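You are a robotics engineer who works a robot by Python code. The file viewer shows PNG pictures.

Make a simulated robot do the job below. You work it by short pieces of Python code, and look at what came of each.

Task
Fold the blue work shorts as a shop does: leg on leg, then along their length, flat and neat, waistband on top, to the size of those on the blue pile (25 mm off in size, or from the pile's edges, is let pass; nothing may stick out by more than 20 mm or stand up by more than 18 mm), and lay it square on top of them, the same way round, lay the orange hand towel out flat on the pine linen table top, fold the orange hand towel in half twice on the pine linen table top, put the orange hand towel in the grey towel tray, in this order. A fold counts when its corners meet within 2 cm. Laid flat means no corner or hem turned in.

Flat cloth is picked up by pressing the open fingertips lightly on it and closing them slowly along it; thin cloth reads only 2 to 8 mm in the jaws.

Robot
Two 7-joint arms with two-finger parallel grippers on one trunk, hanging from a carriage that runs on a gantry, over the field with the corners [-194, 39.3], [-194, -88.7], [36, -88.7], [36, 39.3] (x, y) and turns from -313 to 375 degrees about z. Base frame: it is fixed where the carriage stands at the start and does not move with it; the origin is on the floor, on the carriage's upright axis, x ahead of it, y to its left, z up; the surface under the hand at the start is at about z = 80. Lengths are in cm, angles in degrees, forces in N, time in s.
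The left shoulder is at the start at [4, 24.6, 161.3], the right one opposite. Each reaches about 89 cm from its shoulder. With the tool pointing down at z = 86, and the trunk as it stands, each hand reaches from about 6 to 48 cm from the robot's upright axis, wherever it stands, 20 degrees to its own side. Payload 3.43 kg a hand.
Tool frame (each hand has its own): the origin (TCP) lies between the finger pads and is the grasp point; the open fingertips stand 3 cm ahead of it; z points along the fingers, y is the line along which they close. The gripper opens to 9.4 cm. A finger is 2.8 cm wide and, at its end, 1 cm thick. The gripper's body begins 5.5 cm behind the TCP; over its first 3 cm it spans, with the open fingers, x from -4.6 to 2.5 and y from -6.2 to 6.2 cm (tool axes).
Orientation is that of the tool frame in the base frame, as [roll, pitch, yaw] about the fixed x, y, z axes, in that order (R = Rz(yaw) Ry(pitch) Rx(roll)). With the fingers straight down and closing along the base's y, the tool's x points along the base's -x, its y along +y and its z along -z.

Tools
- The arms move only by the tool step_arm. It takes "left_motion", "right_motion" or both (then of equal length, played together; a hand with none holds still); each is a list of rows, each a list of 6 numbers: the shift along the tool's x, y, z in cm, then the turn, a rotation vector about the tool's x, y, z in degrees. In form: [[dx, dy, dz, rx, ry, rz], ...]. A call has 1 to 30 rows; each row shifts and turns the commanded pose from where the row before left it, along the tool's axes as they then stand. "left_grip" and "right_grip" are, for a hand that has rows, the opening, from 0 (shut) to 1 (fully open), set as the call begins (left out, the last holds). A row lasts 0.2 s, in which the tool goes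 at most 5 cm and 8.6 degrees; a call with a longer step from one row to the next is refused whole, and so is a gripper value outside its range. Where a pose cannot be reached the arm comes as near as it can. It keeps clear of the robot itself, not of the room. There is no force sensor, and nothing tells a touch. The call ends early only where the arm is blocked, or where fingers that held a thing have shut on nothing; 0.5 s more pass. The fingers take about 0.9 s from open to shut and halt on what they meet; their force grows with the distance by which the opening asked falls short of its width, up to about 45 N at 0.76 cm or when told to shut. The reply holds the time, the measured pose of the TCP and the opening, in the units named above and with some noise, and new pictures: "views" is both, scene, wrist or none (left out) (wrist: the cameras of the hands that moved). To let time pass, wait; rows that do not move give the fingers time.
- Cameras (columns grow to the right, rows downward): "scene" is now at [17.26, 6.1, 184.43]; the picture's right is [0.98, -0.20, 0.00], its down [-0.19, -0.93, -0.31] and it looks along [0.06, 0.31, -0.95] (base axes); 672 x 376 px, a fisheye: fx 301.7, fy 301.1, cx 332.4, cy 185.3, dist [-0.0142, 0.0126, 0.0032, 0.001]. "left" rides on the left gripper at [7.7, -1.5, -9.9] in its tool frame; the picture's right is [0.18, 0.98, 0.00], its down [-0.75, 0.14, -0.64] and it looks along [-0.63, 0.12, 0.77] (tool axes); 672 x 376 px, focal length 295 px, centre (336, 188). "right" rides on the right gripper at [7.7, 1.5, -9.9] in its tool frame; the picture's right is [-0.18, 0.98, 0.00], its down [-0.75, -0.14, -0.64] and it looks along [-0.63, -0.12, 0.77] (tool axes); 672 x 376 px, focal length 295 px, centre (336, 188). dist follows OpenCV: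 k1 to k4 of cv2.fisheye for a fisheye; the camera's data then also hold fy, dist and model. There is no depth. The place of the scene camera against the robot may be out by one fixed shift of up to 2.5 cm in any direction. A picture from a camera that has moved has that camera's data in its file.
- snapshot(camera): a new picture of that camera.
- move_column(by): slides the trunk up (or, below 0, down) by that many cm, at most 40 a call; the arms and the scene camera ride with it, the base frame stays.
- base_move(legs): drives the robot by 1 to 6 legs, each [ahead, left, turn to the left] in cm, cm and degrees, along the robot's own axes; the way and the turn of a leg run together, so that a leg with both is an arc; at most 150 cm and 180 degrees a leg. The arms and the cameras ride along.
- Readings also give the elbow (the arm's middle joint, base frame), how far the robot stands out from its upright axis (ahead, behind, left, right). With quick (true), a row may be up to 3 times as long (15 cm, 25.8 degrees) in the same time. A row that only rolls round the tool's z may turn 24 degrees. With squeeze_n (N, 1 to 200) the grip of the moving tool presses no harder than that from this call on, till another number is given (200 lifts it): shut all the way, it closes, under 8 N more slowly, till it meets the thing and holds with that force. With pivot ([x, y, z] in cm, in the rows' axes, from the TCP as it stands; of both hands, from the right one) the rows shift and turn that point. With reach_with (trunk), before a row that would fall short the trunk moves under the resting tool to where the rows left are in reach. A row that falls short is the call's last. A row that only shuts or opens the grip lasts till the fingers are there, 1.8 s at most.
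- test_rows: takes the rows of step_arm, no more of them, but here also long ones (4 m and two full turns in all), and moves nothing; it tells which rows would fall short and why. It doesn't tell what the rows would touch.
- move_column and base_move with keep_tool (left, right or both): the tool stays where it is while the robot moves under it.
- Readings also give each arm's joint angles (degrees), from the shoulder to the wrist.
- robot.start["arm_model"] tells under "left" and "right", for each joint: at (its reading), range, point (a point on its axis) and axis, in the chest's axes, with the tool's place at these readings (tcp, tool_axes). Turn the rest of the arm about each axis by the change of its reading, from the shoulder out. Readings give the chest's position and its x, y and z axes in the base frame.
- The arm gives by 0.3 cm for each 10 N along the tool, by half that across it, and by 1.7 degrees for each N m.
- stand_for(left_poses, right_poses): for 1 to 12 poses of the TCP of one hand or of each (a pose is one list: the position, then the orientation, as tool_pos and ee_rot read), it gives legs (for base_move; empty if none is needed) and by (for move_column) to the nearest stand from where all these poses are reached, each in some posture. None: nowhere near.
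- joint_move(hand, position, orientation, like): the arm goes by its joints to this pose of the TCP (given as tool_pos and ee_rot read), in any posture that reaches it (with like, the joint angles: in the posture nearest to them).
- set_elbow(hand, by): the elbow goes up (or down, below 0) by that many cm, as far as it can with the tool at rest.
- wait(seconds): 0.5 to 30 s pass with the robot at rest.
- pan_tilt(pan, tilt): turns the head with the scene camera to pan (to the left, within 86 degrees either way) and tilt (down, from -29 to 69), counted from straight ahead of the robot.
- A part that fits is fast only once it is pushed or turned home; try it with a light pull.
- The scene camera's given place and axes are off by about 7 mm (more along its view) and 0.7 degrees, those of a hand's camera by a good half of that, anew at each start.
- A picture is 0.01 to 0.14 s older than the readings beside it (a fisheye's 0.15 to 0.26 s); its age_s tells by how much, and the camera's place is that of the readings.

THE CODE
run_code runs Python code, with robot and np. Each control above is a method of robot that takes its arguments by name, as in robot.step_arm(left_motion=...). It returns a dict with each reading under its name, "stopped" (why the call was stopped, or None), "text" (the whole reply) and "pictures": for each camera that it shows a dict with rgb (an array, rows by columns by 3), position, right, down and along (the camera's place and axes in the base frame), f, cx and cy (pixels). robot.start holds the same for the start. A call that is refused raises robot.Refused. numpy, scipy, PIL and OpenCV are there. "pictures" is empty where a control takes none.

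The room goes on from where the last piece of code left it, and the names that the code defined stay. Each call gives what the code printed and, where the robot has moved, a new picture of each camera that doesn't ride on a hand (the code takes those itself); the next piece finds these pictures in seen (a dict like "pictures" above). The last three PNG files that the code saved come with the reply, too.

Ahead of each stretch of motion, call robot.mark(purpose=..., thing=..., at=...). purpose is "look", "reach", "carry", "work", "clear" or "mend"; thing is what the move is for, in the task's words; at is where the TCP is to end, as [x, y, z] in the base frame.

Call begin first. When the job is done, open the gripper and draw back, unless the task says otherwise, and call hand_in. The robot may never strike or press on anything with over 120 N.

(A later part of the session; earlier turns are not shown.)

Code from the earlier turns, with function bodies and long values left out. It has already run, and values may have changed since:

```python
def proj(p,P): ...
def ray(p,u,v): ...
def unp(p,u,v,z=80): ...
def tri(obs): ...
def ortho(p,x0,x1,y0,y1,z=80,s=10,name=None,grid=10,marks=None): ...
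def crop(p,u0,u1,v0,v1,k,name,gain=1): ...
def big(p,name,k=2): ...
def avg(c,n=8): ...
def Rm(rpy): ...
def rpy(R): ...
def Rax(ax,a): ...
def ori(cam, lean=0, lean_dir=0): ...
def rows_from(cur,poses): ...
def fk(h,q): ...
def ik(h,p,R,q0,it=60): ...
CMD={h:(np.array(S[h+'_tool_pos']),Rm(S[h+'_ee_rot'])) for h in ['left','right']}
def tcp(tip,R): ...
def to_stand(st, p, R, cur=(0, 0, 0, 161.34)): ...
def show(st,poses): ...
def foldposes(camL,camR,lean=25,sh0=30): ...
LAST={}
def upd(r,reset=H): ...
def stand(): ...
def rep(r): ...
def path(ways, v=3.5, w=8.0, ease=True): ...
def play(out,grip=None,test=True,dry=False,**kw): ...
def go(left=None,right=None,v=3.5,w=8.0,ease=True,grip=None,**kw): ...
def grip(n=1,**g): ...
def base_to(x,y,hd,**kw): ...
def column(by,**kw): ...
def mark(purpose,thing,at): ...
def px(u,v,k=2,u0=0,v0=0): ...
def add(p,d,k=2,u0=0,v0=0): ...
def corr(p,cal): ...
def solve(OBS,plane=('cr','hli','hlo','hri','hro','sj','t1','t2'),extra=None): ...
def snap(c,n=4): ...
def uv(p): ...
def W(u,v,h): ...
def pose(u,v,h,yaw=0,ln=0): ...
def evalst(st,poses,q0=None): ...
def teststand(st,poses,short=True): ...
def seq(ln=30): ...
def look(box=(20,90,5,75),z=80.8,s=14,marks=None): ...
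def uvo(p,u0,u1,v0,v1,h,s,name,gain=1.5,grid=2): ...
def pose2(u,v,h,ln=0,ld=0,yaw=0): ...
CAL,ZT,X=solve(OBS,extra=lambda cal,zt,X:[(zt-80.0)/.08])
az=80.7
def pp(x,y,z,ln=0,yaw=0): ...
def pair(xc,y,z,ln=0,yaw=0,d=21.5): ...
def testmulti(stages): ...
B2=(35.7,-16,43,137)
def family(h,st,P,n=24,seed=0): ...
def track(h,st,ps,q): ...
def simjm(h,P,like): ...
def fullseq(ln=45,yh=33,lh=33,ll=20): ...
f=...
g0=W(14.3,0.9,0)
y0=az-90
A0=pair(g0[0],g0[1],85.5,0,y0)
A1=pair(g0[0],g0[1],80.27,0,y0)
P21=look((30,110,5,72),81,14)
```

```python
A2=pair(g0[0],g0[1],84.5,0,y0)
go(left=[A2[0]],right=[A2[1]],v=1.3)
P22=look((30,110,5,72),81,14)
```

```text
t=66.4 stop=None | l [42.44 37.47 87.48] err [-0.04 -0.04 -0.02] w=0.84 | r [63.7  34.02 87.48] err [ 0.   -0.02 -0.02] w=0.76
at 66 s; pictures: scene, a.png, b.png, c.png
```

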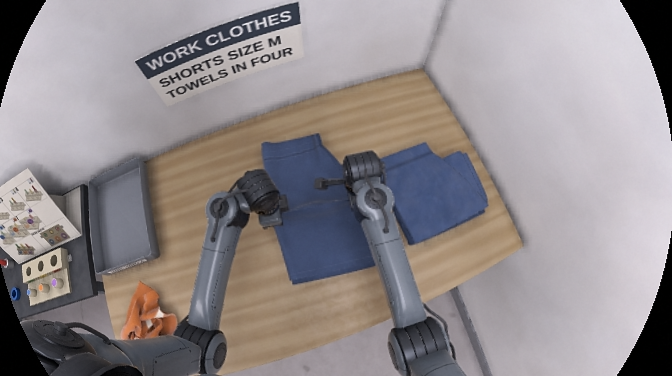

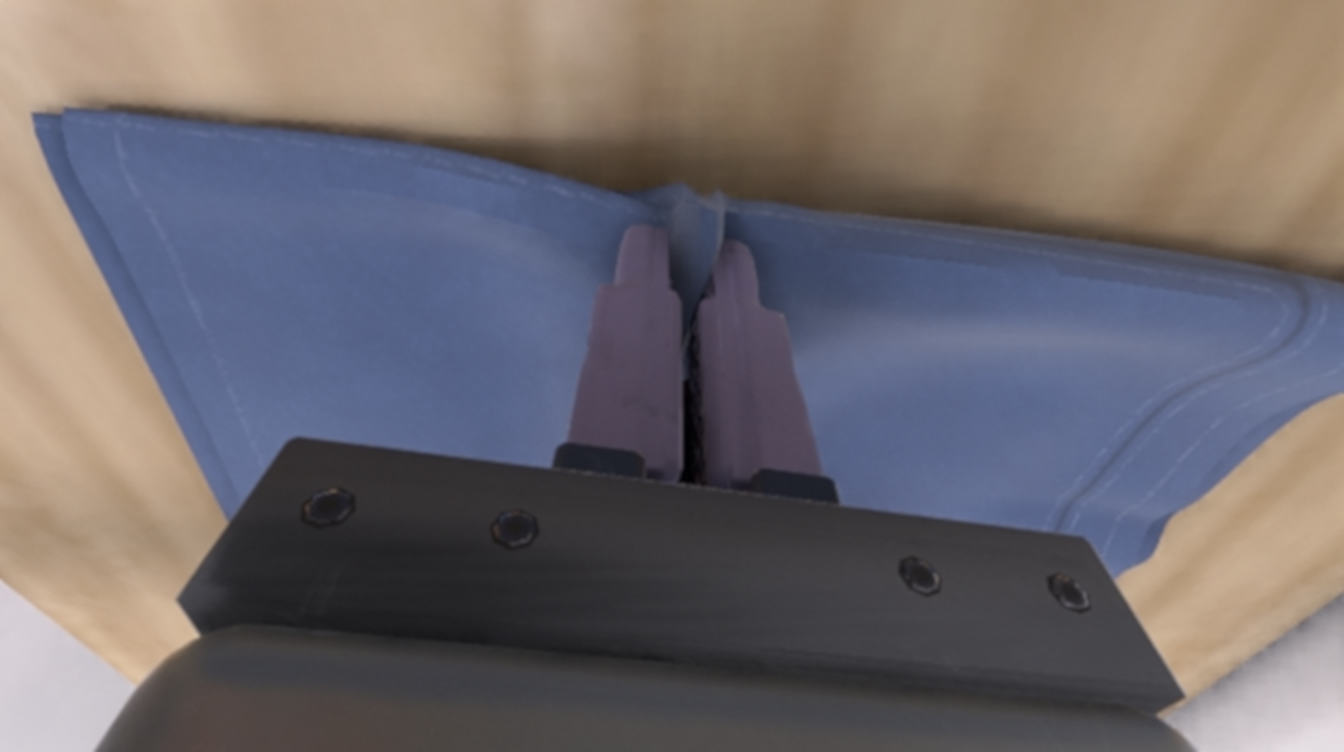

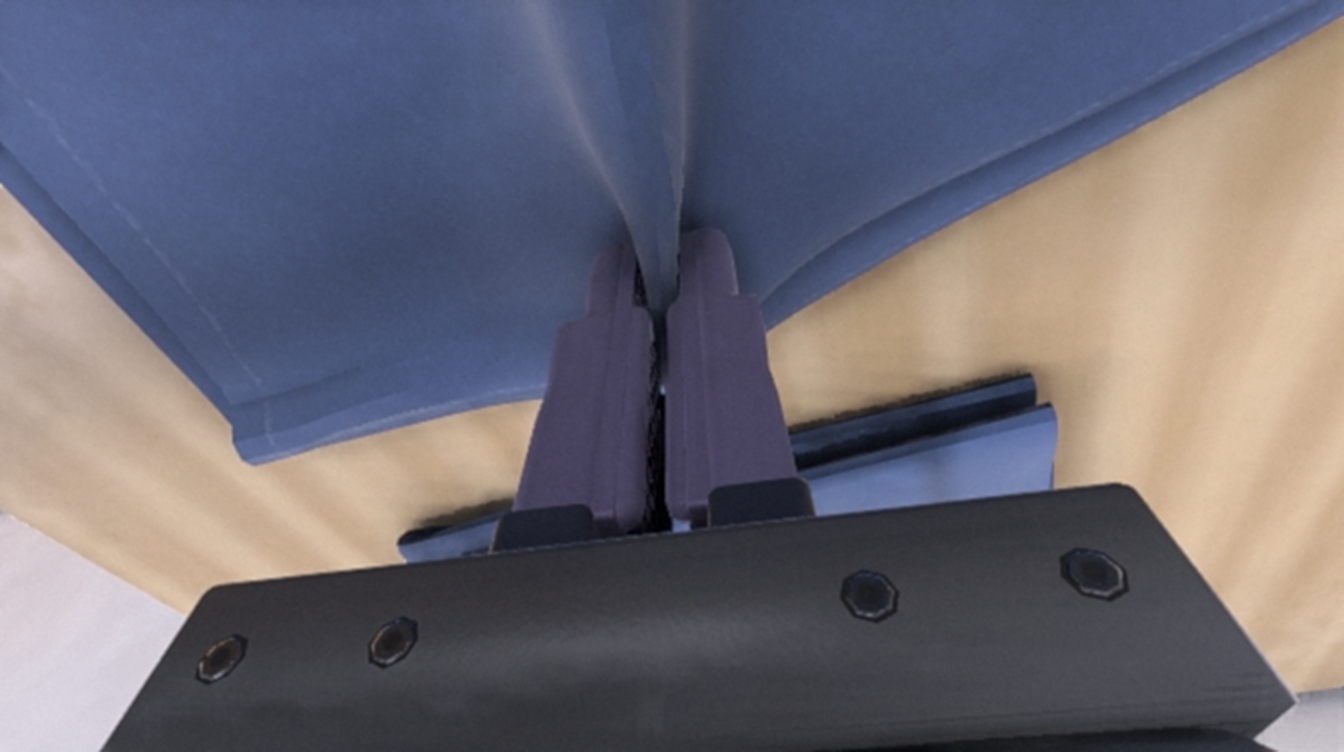

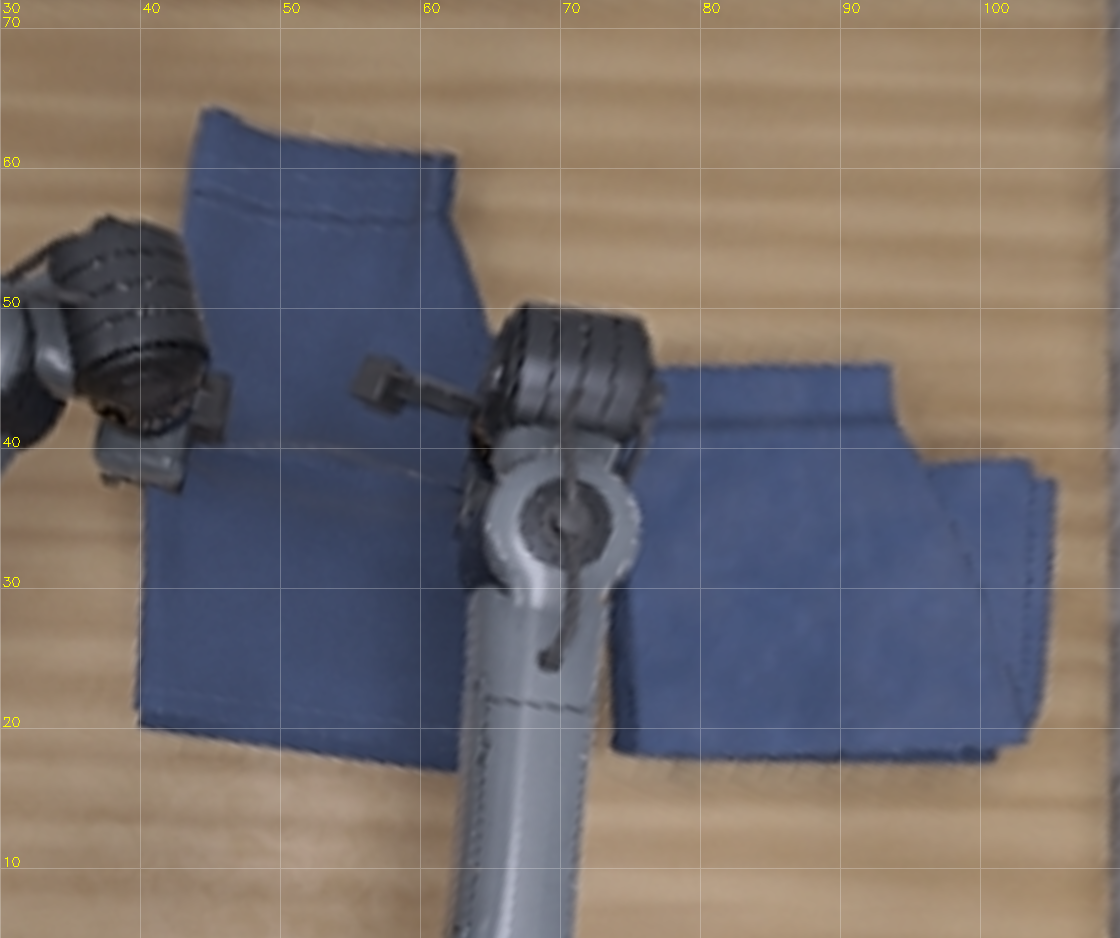

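```python
for P,pts in [(P21,[(778,369),(900,333),(1100,264),(1340,160),(515,470),(400,497)]),(P22,[(772,328),(830,292),(900,252),(1100,152),(1340,34),(535,402),(400,428)])]:
    for q in pts: print(q,[uv(unp(P['right'],*px(*q),z))[:2] for z in (80.6,82,83.5)])
    print()
crop(snap('right',10),330,520,70,220,6,'a.png',1.7)
crop(snap('left',10),260,440,60,180,6,'b.png',1.7)
```

```text
(778, 369) [array([28.13,  3.36]), array([26.96,  3.24]), array([25.69,  3.11])]
(900, 333) [array([27.51,  6.52]), array([26.4 ,  6.04]), array([25.21,  5.53])]
(1100, 264) [array([26.31, 11.03]), array([25.34, 10.04]), array([24.3 ,  8.98])]
(1340, 160) [array([24.61, 15.29]), array([23.84, 13.82]), array([23.  , 12.24])]
(515, 470) [array([30.73, -5.02]), array([29.26, -4.18]), array([27.68, -3.29])]
(400, 497) [array([31.31, -9.17]), array([29.77, -7.87]), array([28.12, -6.47])]

(772, 328) [array([29.61,  3.41]), array([28.59,  3.3 ]), array([27.5 ,  3.18])]
(830, 292) [array([28.53,  5.34]), array([27.6 ,  5.07]), array([26.61,  4.77])]
(900, 252) [array([27.47,  7.47]), array([26.64,  7.01]), array([25.74,  6.52])]
(1100, 152) [array([25.34, 12.66]), array([24.69, 11.75]), array([23.99, 10.79])]
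(1340, 34) [array([23.36, 17.61]), array([22.88, 16.28]), array([22.36, 14.86])]
(535, 402) [array([31.4 , -5.54]), array([30.22, -4.88]), array([28.97, -4.17])]
(400, 428) [array([ 31.76, -11.13]), array([30.55, -9.99]), array([29.26, -8.77])]
at 66 s; pictures: a.png, b.png
```

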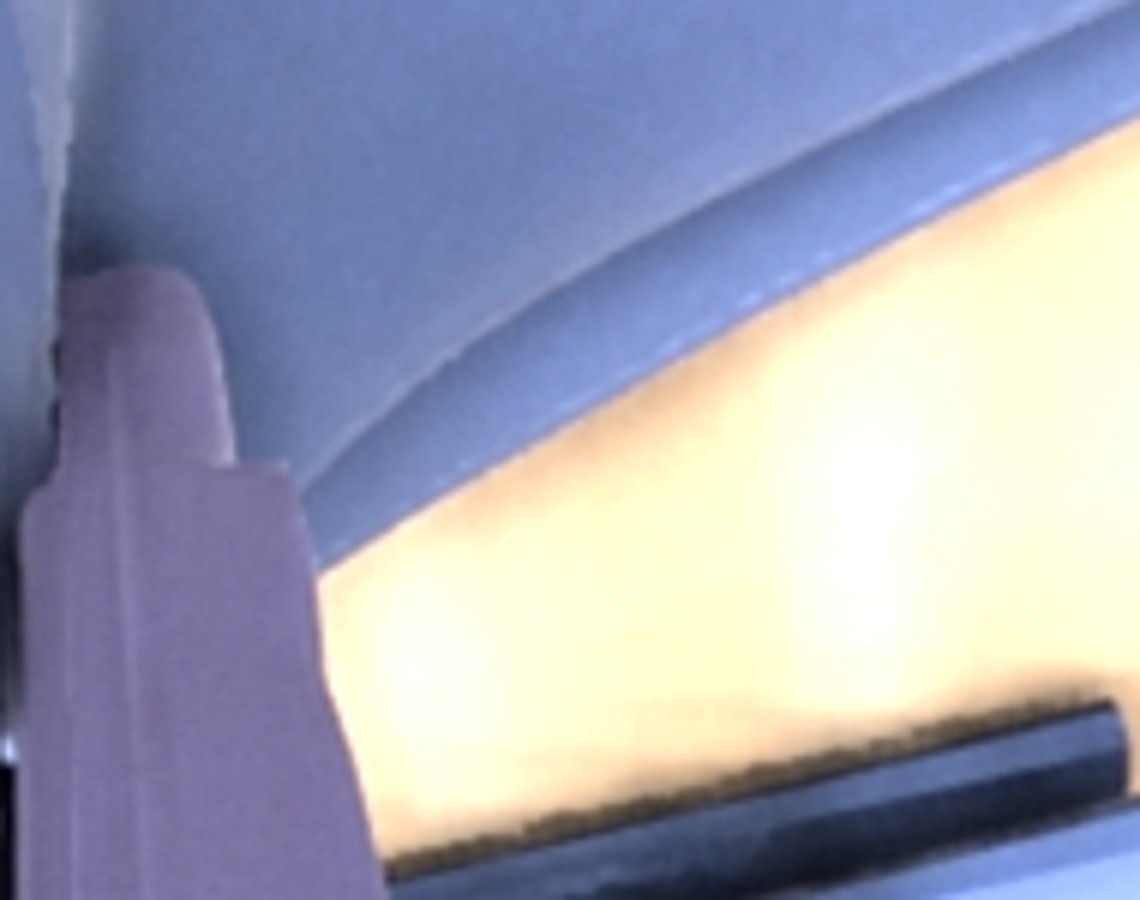

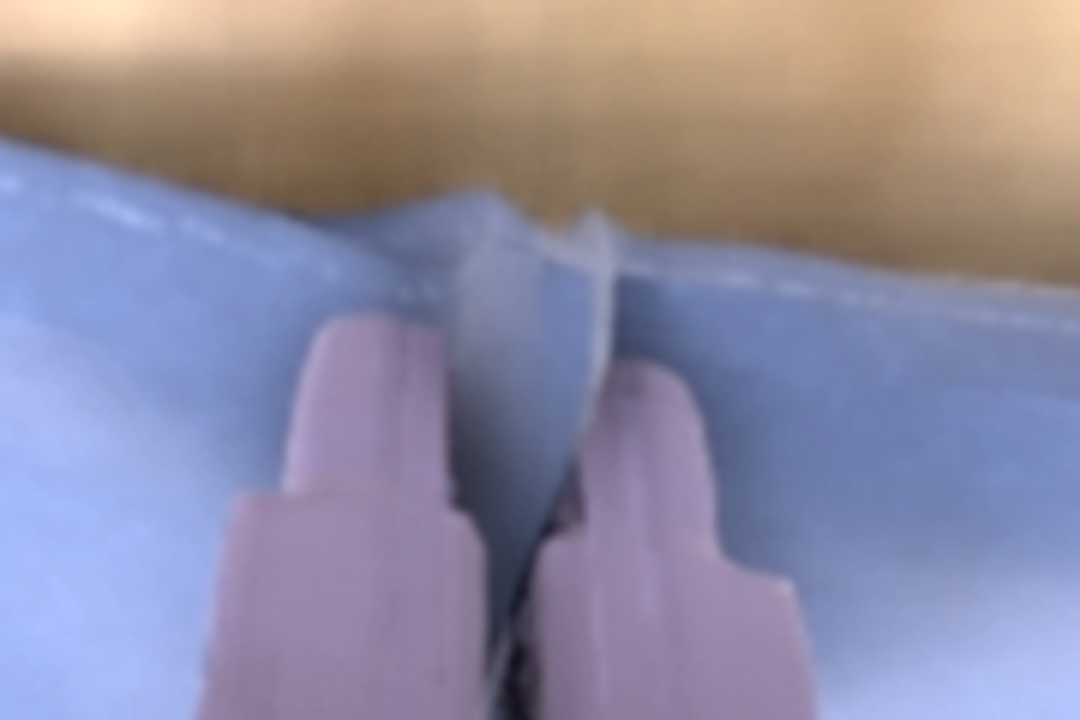

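```python
mark('carry','blue work shorts',f[8][0][0])
column(7)
P23=look((30,110,5,72),81,14)
```

```text
t=67.8 stop=None | l [42.44 37.43 94.44] err [0. 0. 0.] w=0.84 | r [63.74 34.   94.44] err [0. 0. 0.] w=0.76
stand [ 35.3  -5.6  53.9 147.1]
at 68 s; pictures: scene, a.png, b.png, c.png
```

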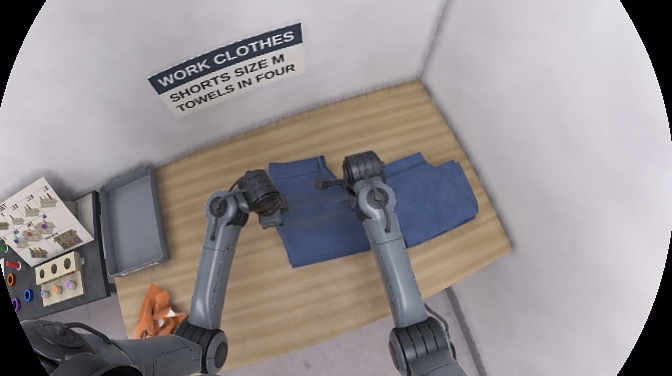

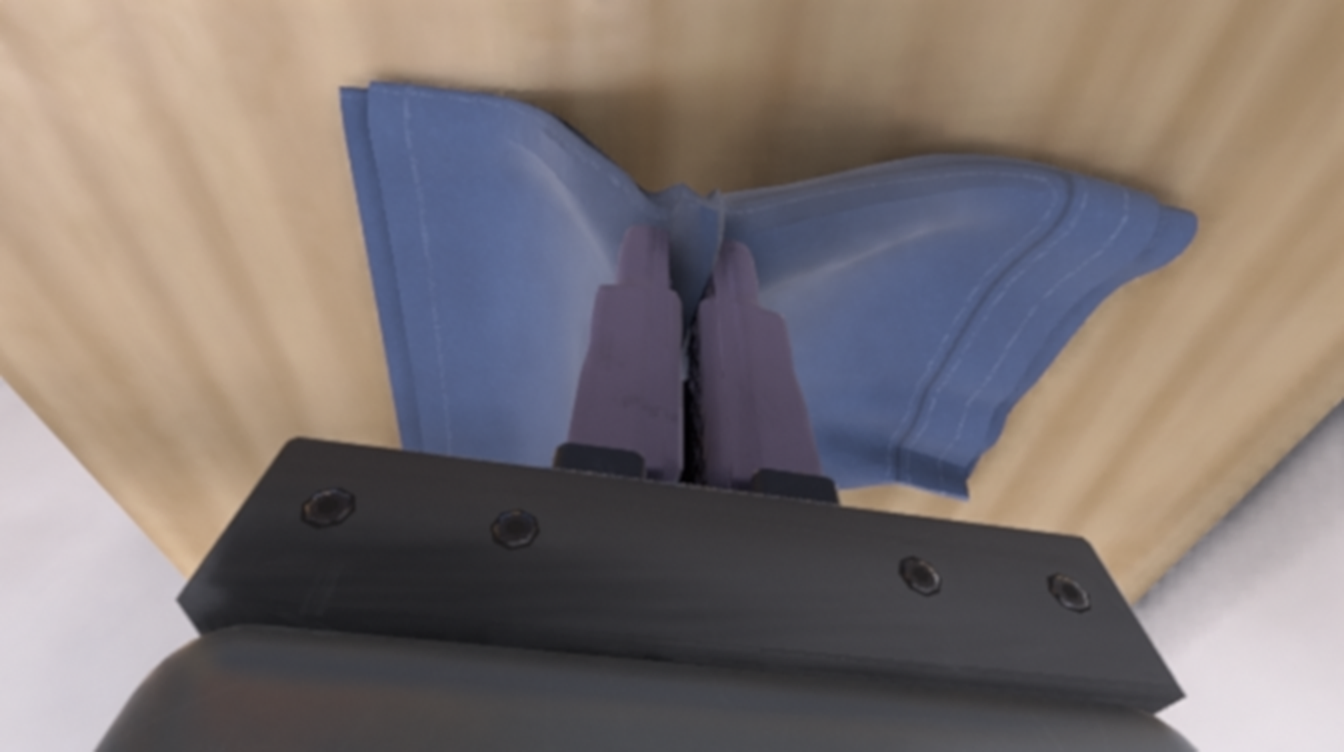

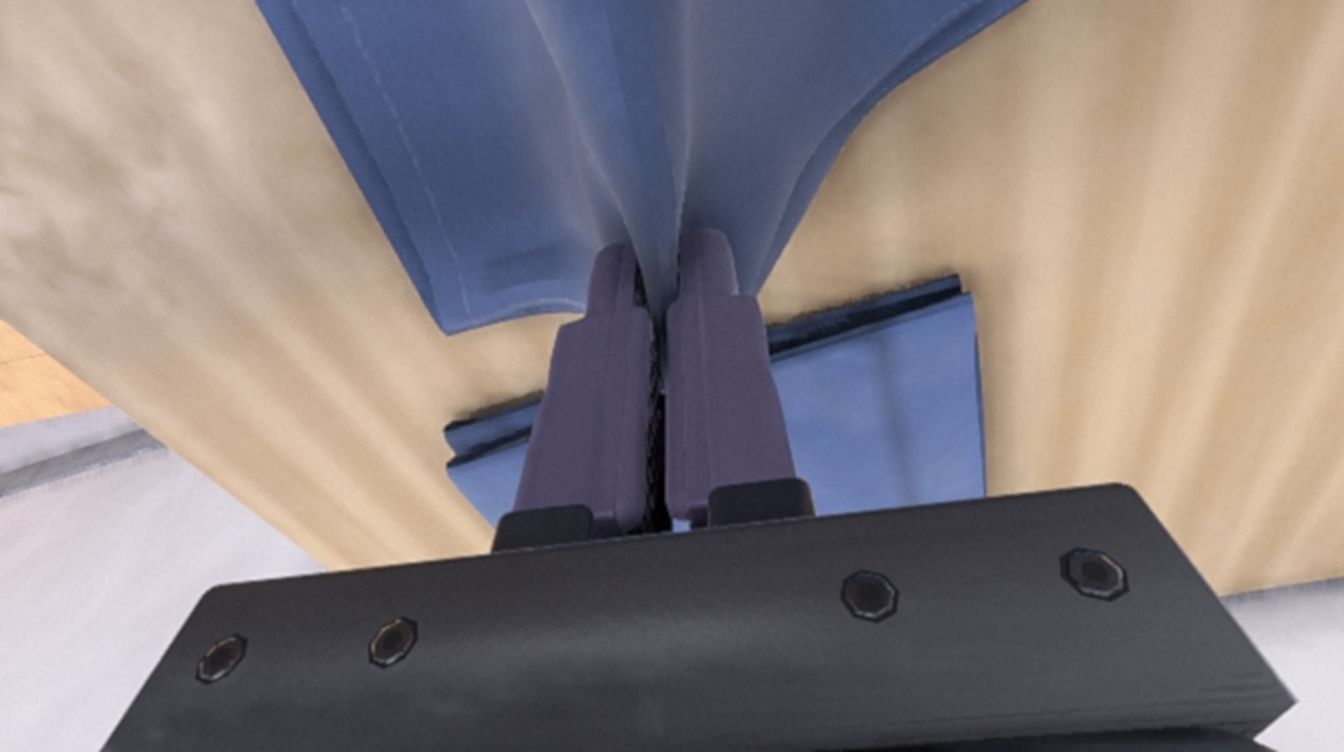

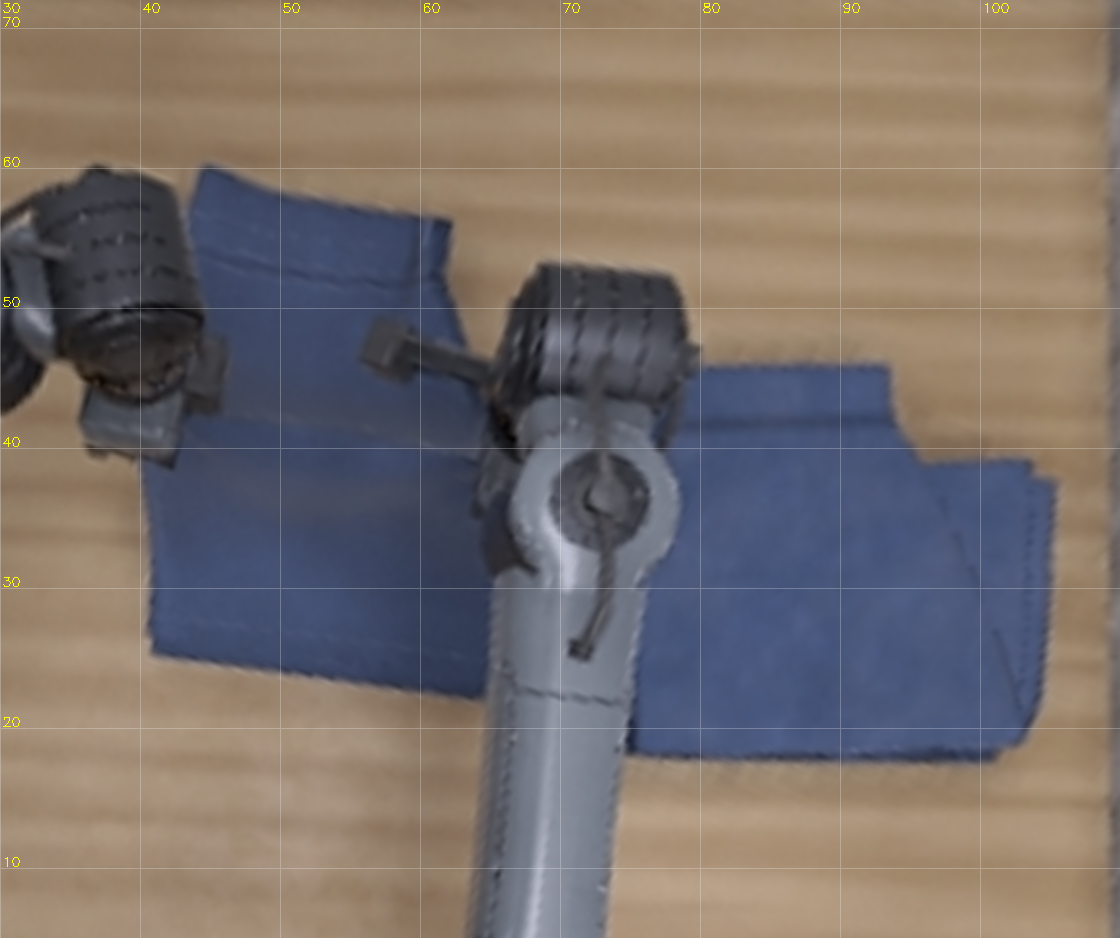

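```python
s1=stand()
def carry(ll): return [pair(g0[0]+.5,g0[1]+.5,101,ll*.6,y0),pair(g0[0]+3,g0[1]+2,107.5,ll,y0),pair(g0[0]+15,43,110.5,ll+6,y0/2),pair(86.65,46.5,110.3,28)]
rest=[pair(86.65,46.5,110.3,28),pair(86.65,31.5,95,33)]; rest2=[rest[1],pair(86.65,26,90,38),pair(86.65,19.3,85,45),pair(86.65,16,88,30)]
for up in [0,4,6]:
  for ll in [10,18,25]:
    su=s1[:3]+(s1[3]+up,)
    print(up,ll,testmulti([(su,[pair(g0[0],g0[1],91.5+up,0,y0)]+carry(ll)),(s1[:3]+(137,),rest),(B2,rest2)]))
```

```text
0 10 every row is in reach
0 18 left : row 4, 5, 6, 7, 8, 9, 10, 11 (row 4: would meet the robot's body; short by 7.4 cm and 5.0 degrees
0 25 left : row 4, 5, 6, 7, 8, 9, 10, 11 (row 4: would meet the robot's body; short by 12.8 cm and 7.0 degrees
4 10 every row is in reach
4 18 every row is in reach
4 25 every row is in reach
6 10 every row is in reach
6 18 every row is in reach
6 25 every row is in reach
at 68 s; pictures: scene
```

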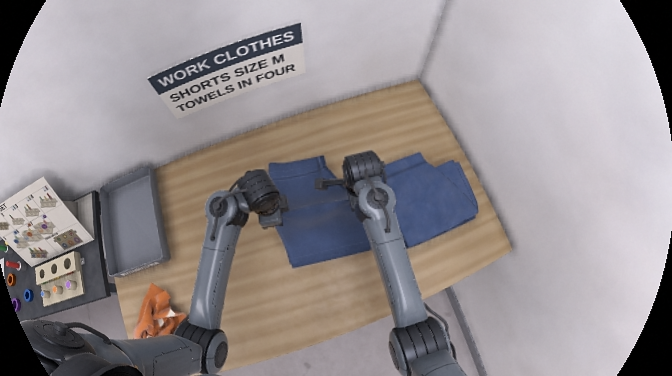

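```python
column(4)
cs=carry(15)
go(left=[p[0] for p in cs],right=[p[1] for p in cs],v=2.8,w=4)
P24=look((30,110,5,72),83,14)
big(P24['scene'],'c.png')
```

```text
t=69.0 stop=None | l [42.47 37.48 98.44] err [0. 0. 0.] w=0.84 | r [63.74 34.06 98.43] err [0. 0. 0.] w=0.76
stand [ 35.3  -5.6  53.9 151. ]
t=74.2 stop=None | l [ 75.83  45.08 112.86] err [-0.07 -0.01 -0.09] w=0.78 | r [ 97.23  45.01 113.15] err [-0.17 -0.08  0.2 ] w=0.73
at 76 s; pictures: scene, a.png, b.png, c.png
```

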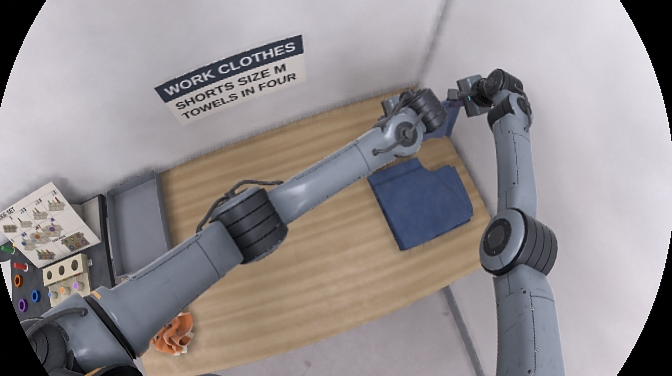

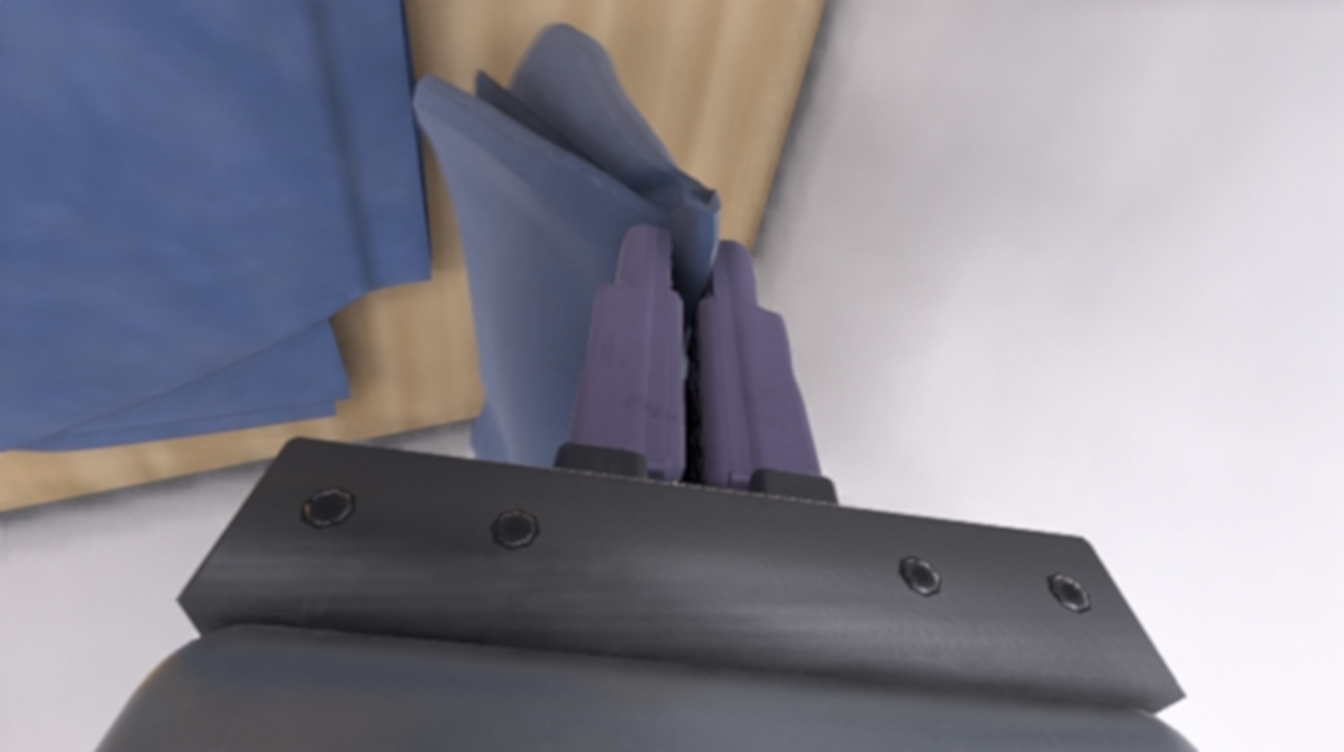

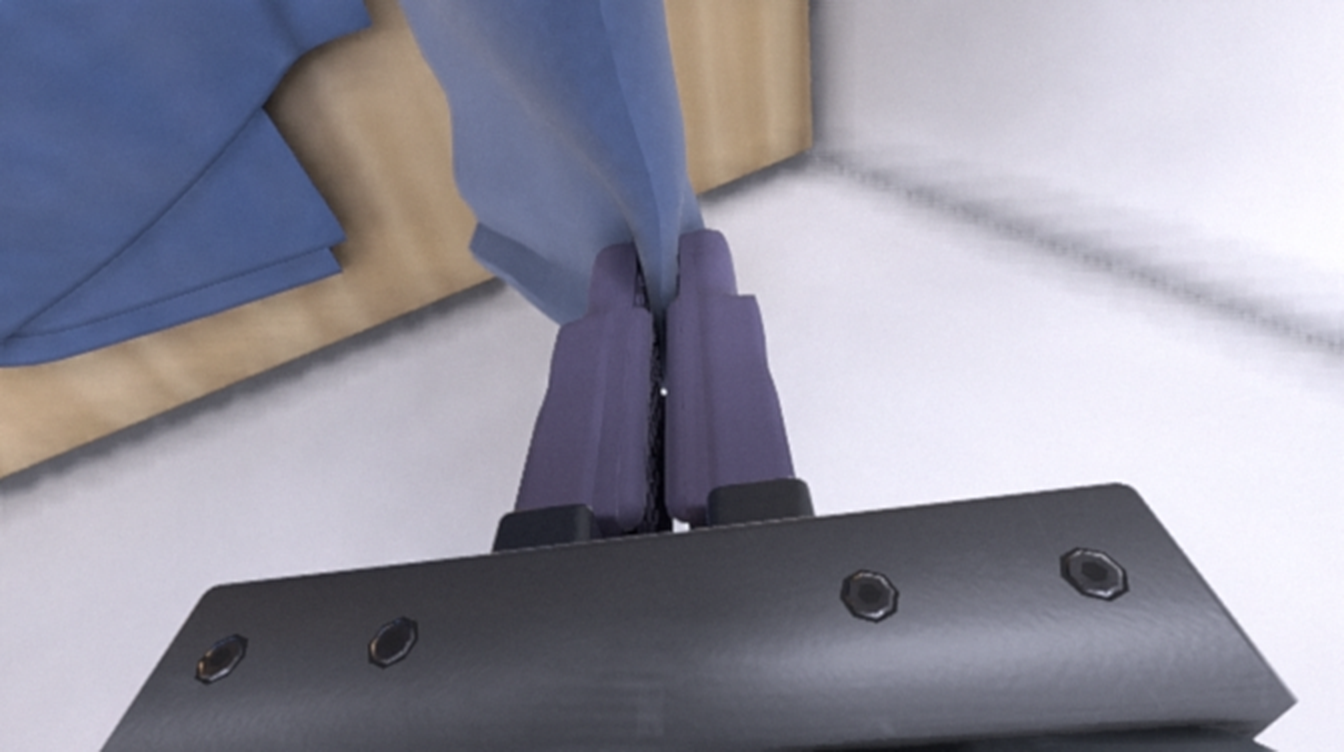

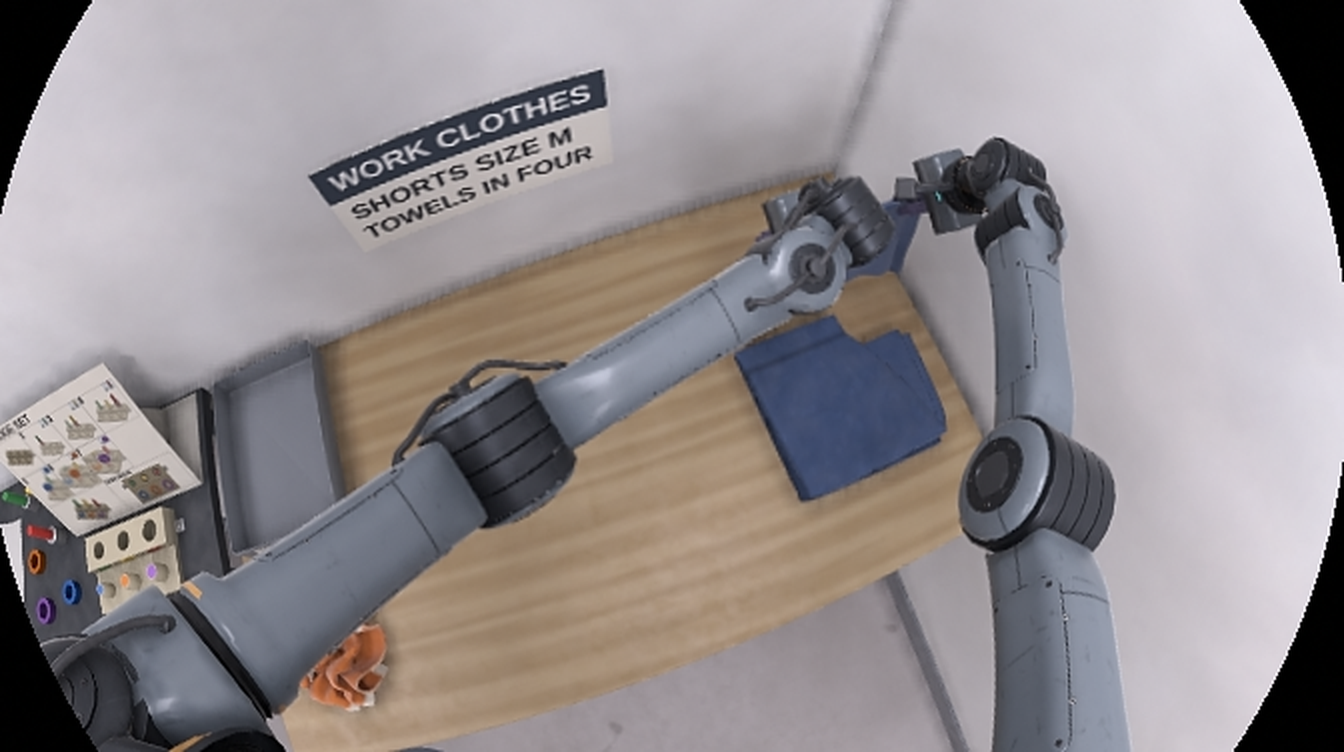

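```python
column(137-stand()[3],keep_tool='both')
h1=[pair(86.65,42,105,29),pair(86.65,35.5,101,31),pair(86.65,31.3,96,33)]
print(testmulti([(stand(),h1),(B2,[h1[-1]]+rest2[1:])]))
mark('carry','blue work shorts',rest2[2][0][0])
go(left=[p[0] for p in h1],right=[p[1] for p in h1],v=2.0,w=4)
P25=look((60,110,5,60),83,18)
big(P25['scene'],'c.png')
```

```text
t=79.9 stop=None | l [ 75.88  45.07 112.91] err [0. 0. 0.] w=0.78 | r [ 97.28  45.07 113.19] err [0. 0. 0.] w=0.73
stand [ 35.3  -5.6  53.9 141.2]
every row is in reach
t=83.1 stop=None | l [75.8  29.64 98.56] err [-0.1  -0.03  0.04] w=0.78 | r [97.42 29.61 98.53] err [ 0.02 -0.06  0.01] w=0.73
at 83 s; pictures: scene, a.png, b.png, c.png
```

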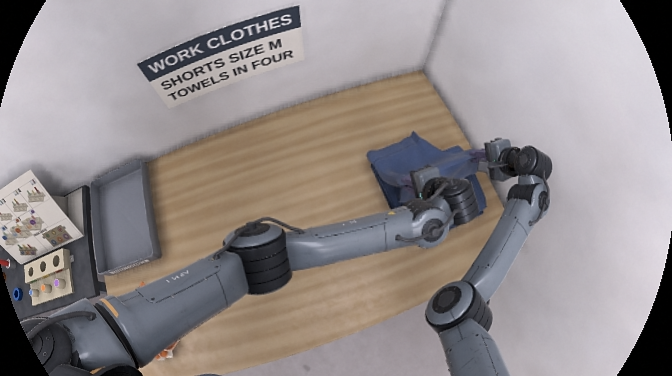

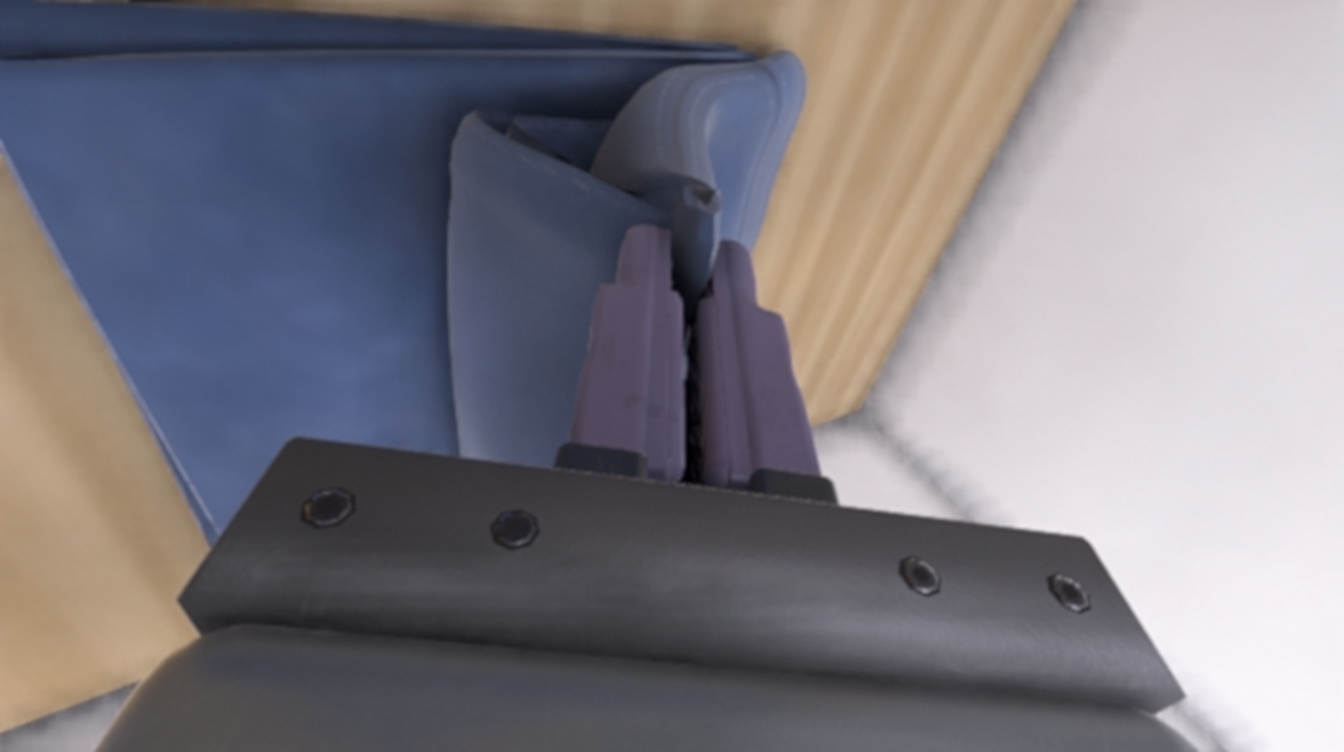

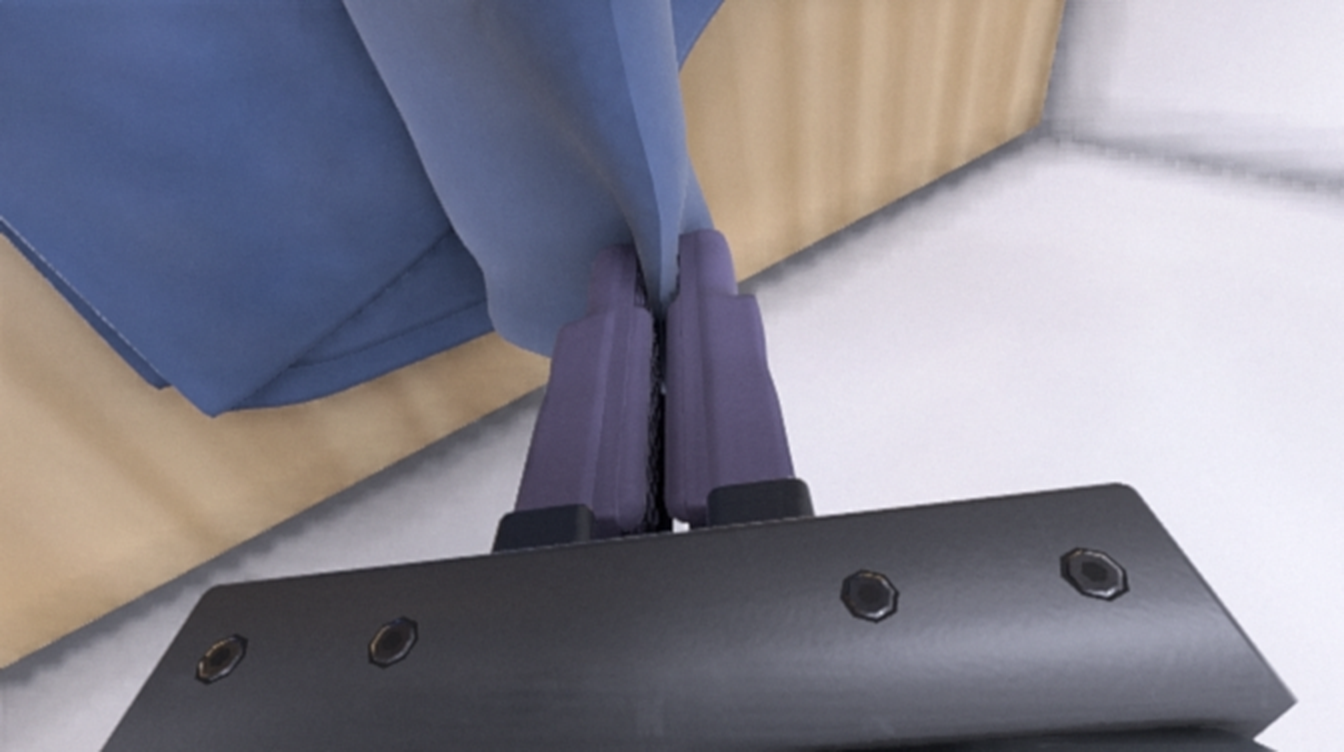

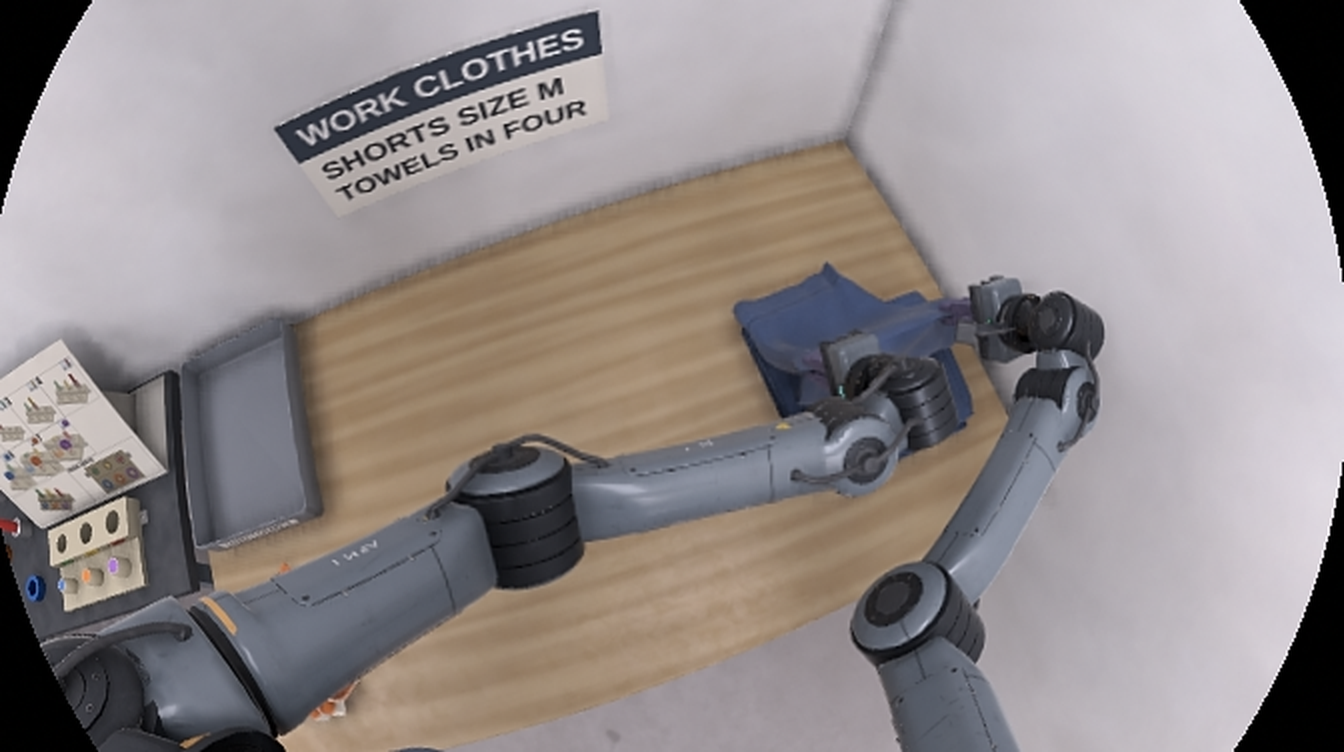

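```python
crop(snap('left',8),200,420,10,150,6,'a.png',1.7)
ortho(P25['scene'],65,110,10,55,83.5,20,'b.png',grid=5,marks=[X[k] for k in ['pt','pw','pn','ph','pr']])
cur=(CMD['left'],CMD['right'])
def end(ln): return [cur,pair(86.65,25.5,90,33+(ln-33)*.5),pair(86.65,19.0,85.3,ln),pair(86.65,15.5,88.5,ln-12)]
for z in [stand()[3],136]:
  for b in [(35.7,-15,43),(35.7,-13,40),(35.7,-15,40),(35.7,-13,36)]:
    for ln in [45,52]:
        print(round(z),b,ln,testmulti([(b+(z,),end(ln))])[:170])
```

```text
141 (35.7, -15, 43) 45 every row is in reach
141 (35.7, -15, 43) 52 every row is in reach
141 (35.7, -13, 40) 45 every row is in reach
141 (35.7, -13, 40) 52 every row is in reach
141 (35.7, -15, 40) 45 right : row 1 (row 1: is stretched; short by 1.8 cm and 1.0 degrees
141 (35.7, -15, 40) 52 right : row 1 (row 1: is stretched; short by 1.8 cm and 1.0 degrees
141 (35.7, -13, 36) 45 right : row 1 (row 1: is stretched; short by 2.2 cm and 1.0 degrees
141 (35.7, -13, 36) 52 right : row 1 (row 1: is stretched; short by 2.2 cm and 1.0 degrees
136 (35.7, -15, 43) 45 every row is in reach
136 (35.7, -15, 43) 52 every row is in reach
136 (35.7, -13, 40) 45 every row is in reach
136 (35.7, -13, 40) 52 every row is in reach
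136 (35.7, -15, 40) 45 every row is in reach
136 (35.7, -15, 40) 52 every row is in reach
136 (35.7, -13, 36) 45 every row is in reach
136 (35.7, -13, 36) 52 every row is in reach
at 83 s; pictures: scene, a.png, b.png
```

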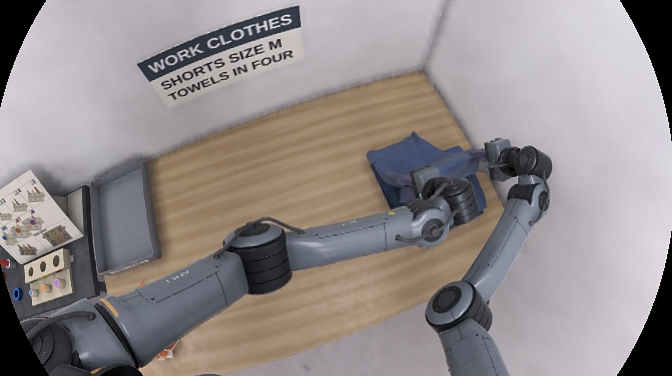

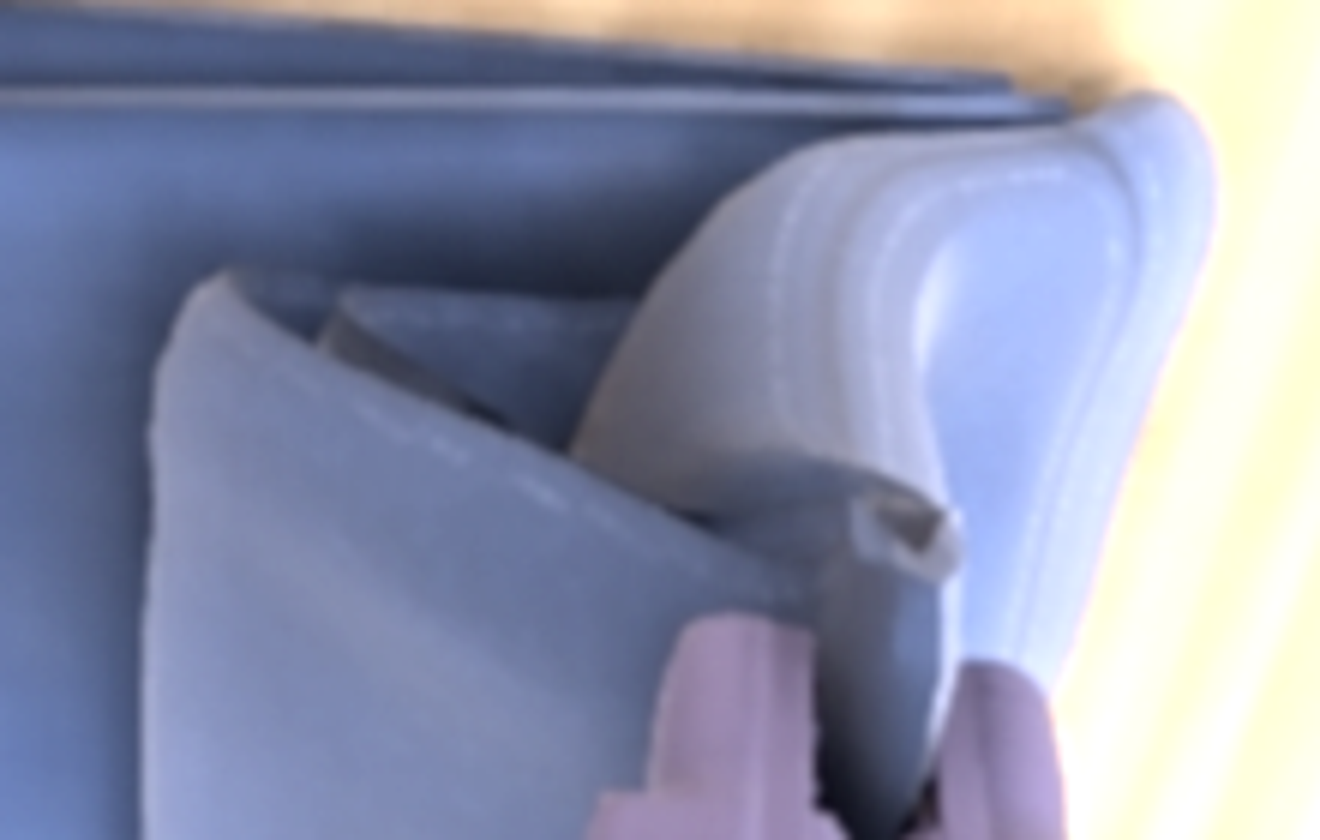

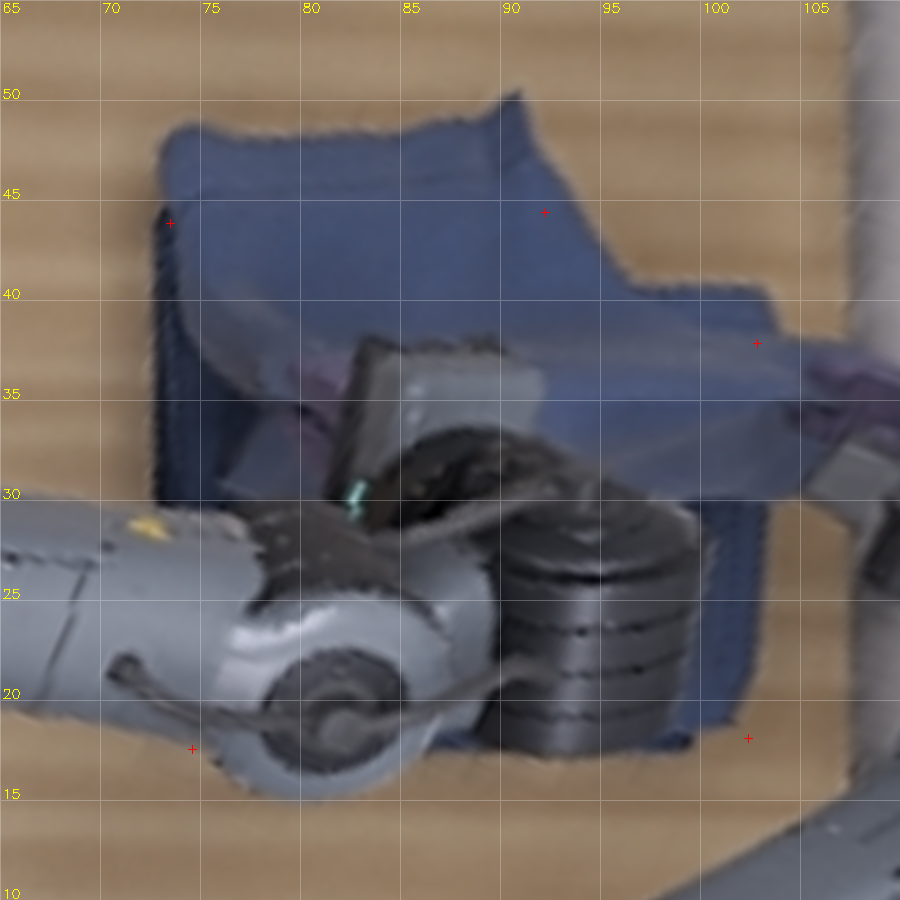

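```python
base_to(35.7,-14,42,keep_tool='both')
h2=[pair(86.65,25,90.5,41),pair(86.65,20.3,86.3,50)]
print(testmulti([(stand(),h2+[pair(86.65,18.5,85.3,52),pair(86.65,15.5,88.5,40)])]))
go(left=[p[0] for p in h2],right=[p[1] for p in h2],v=1.8,w=4)
P26=look((65,110,10,55),84,20,marks=[X[k] for k in ['pt','pw','pn','ph','pr']])
```

```text
t=85.7 stop=None | l [76.02 29.41 98.55] err [0. 0. 0.] w=0.78 | r [97.57 29.26 98.49] err [0. 0. 0.] w=0.73
stand [ 35.7 -14.   41.7 141. ]
every row is in reach
t=88.3 stop=None | l [75.96 18.06 88.24] err [0.06 0.06 0.01] w=0.76 | r [97.46 17.95 88.25] err [ 0.06 -0.05  0.02] w=0.71
at 89 s; pictures: scene, a.png, b.png, c.png
```

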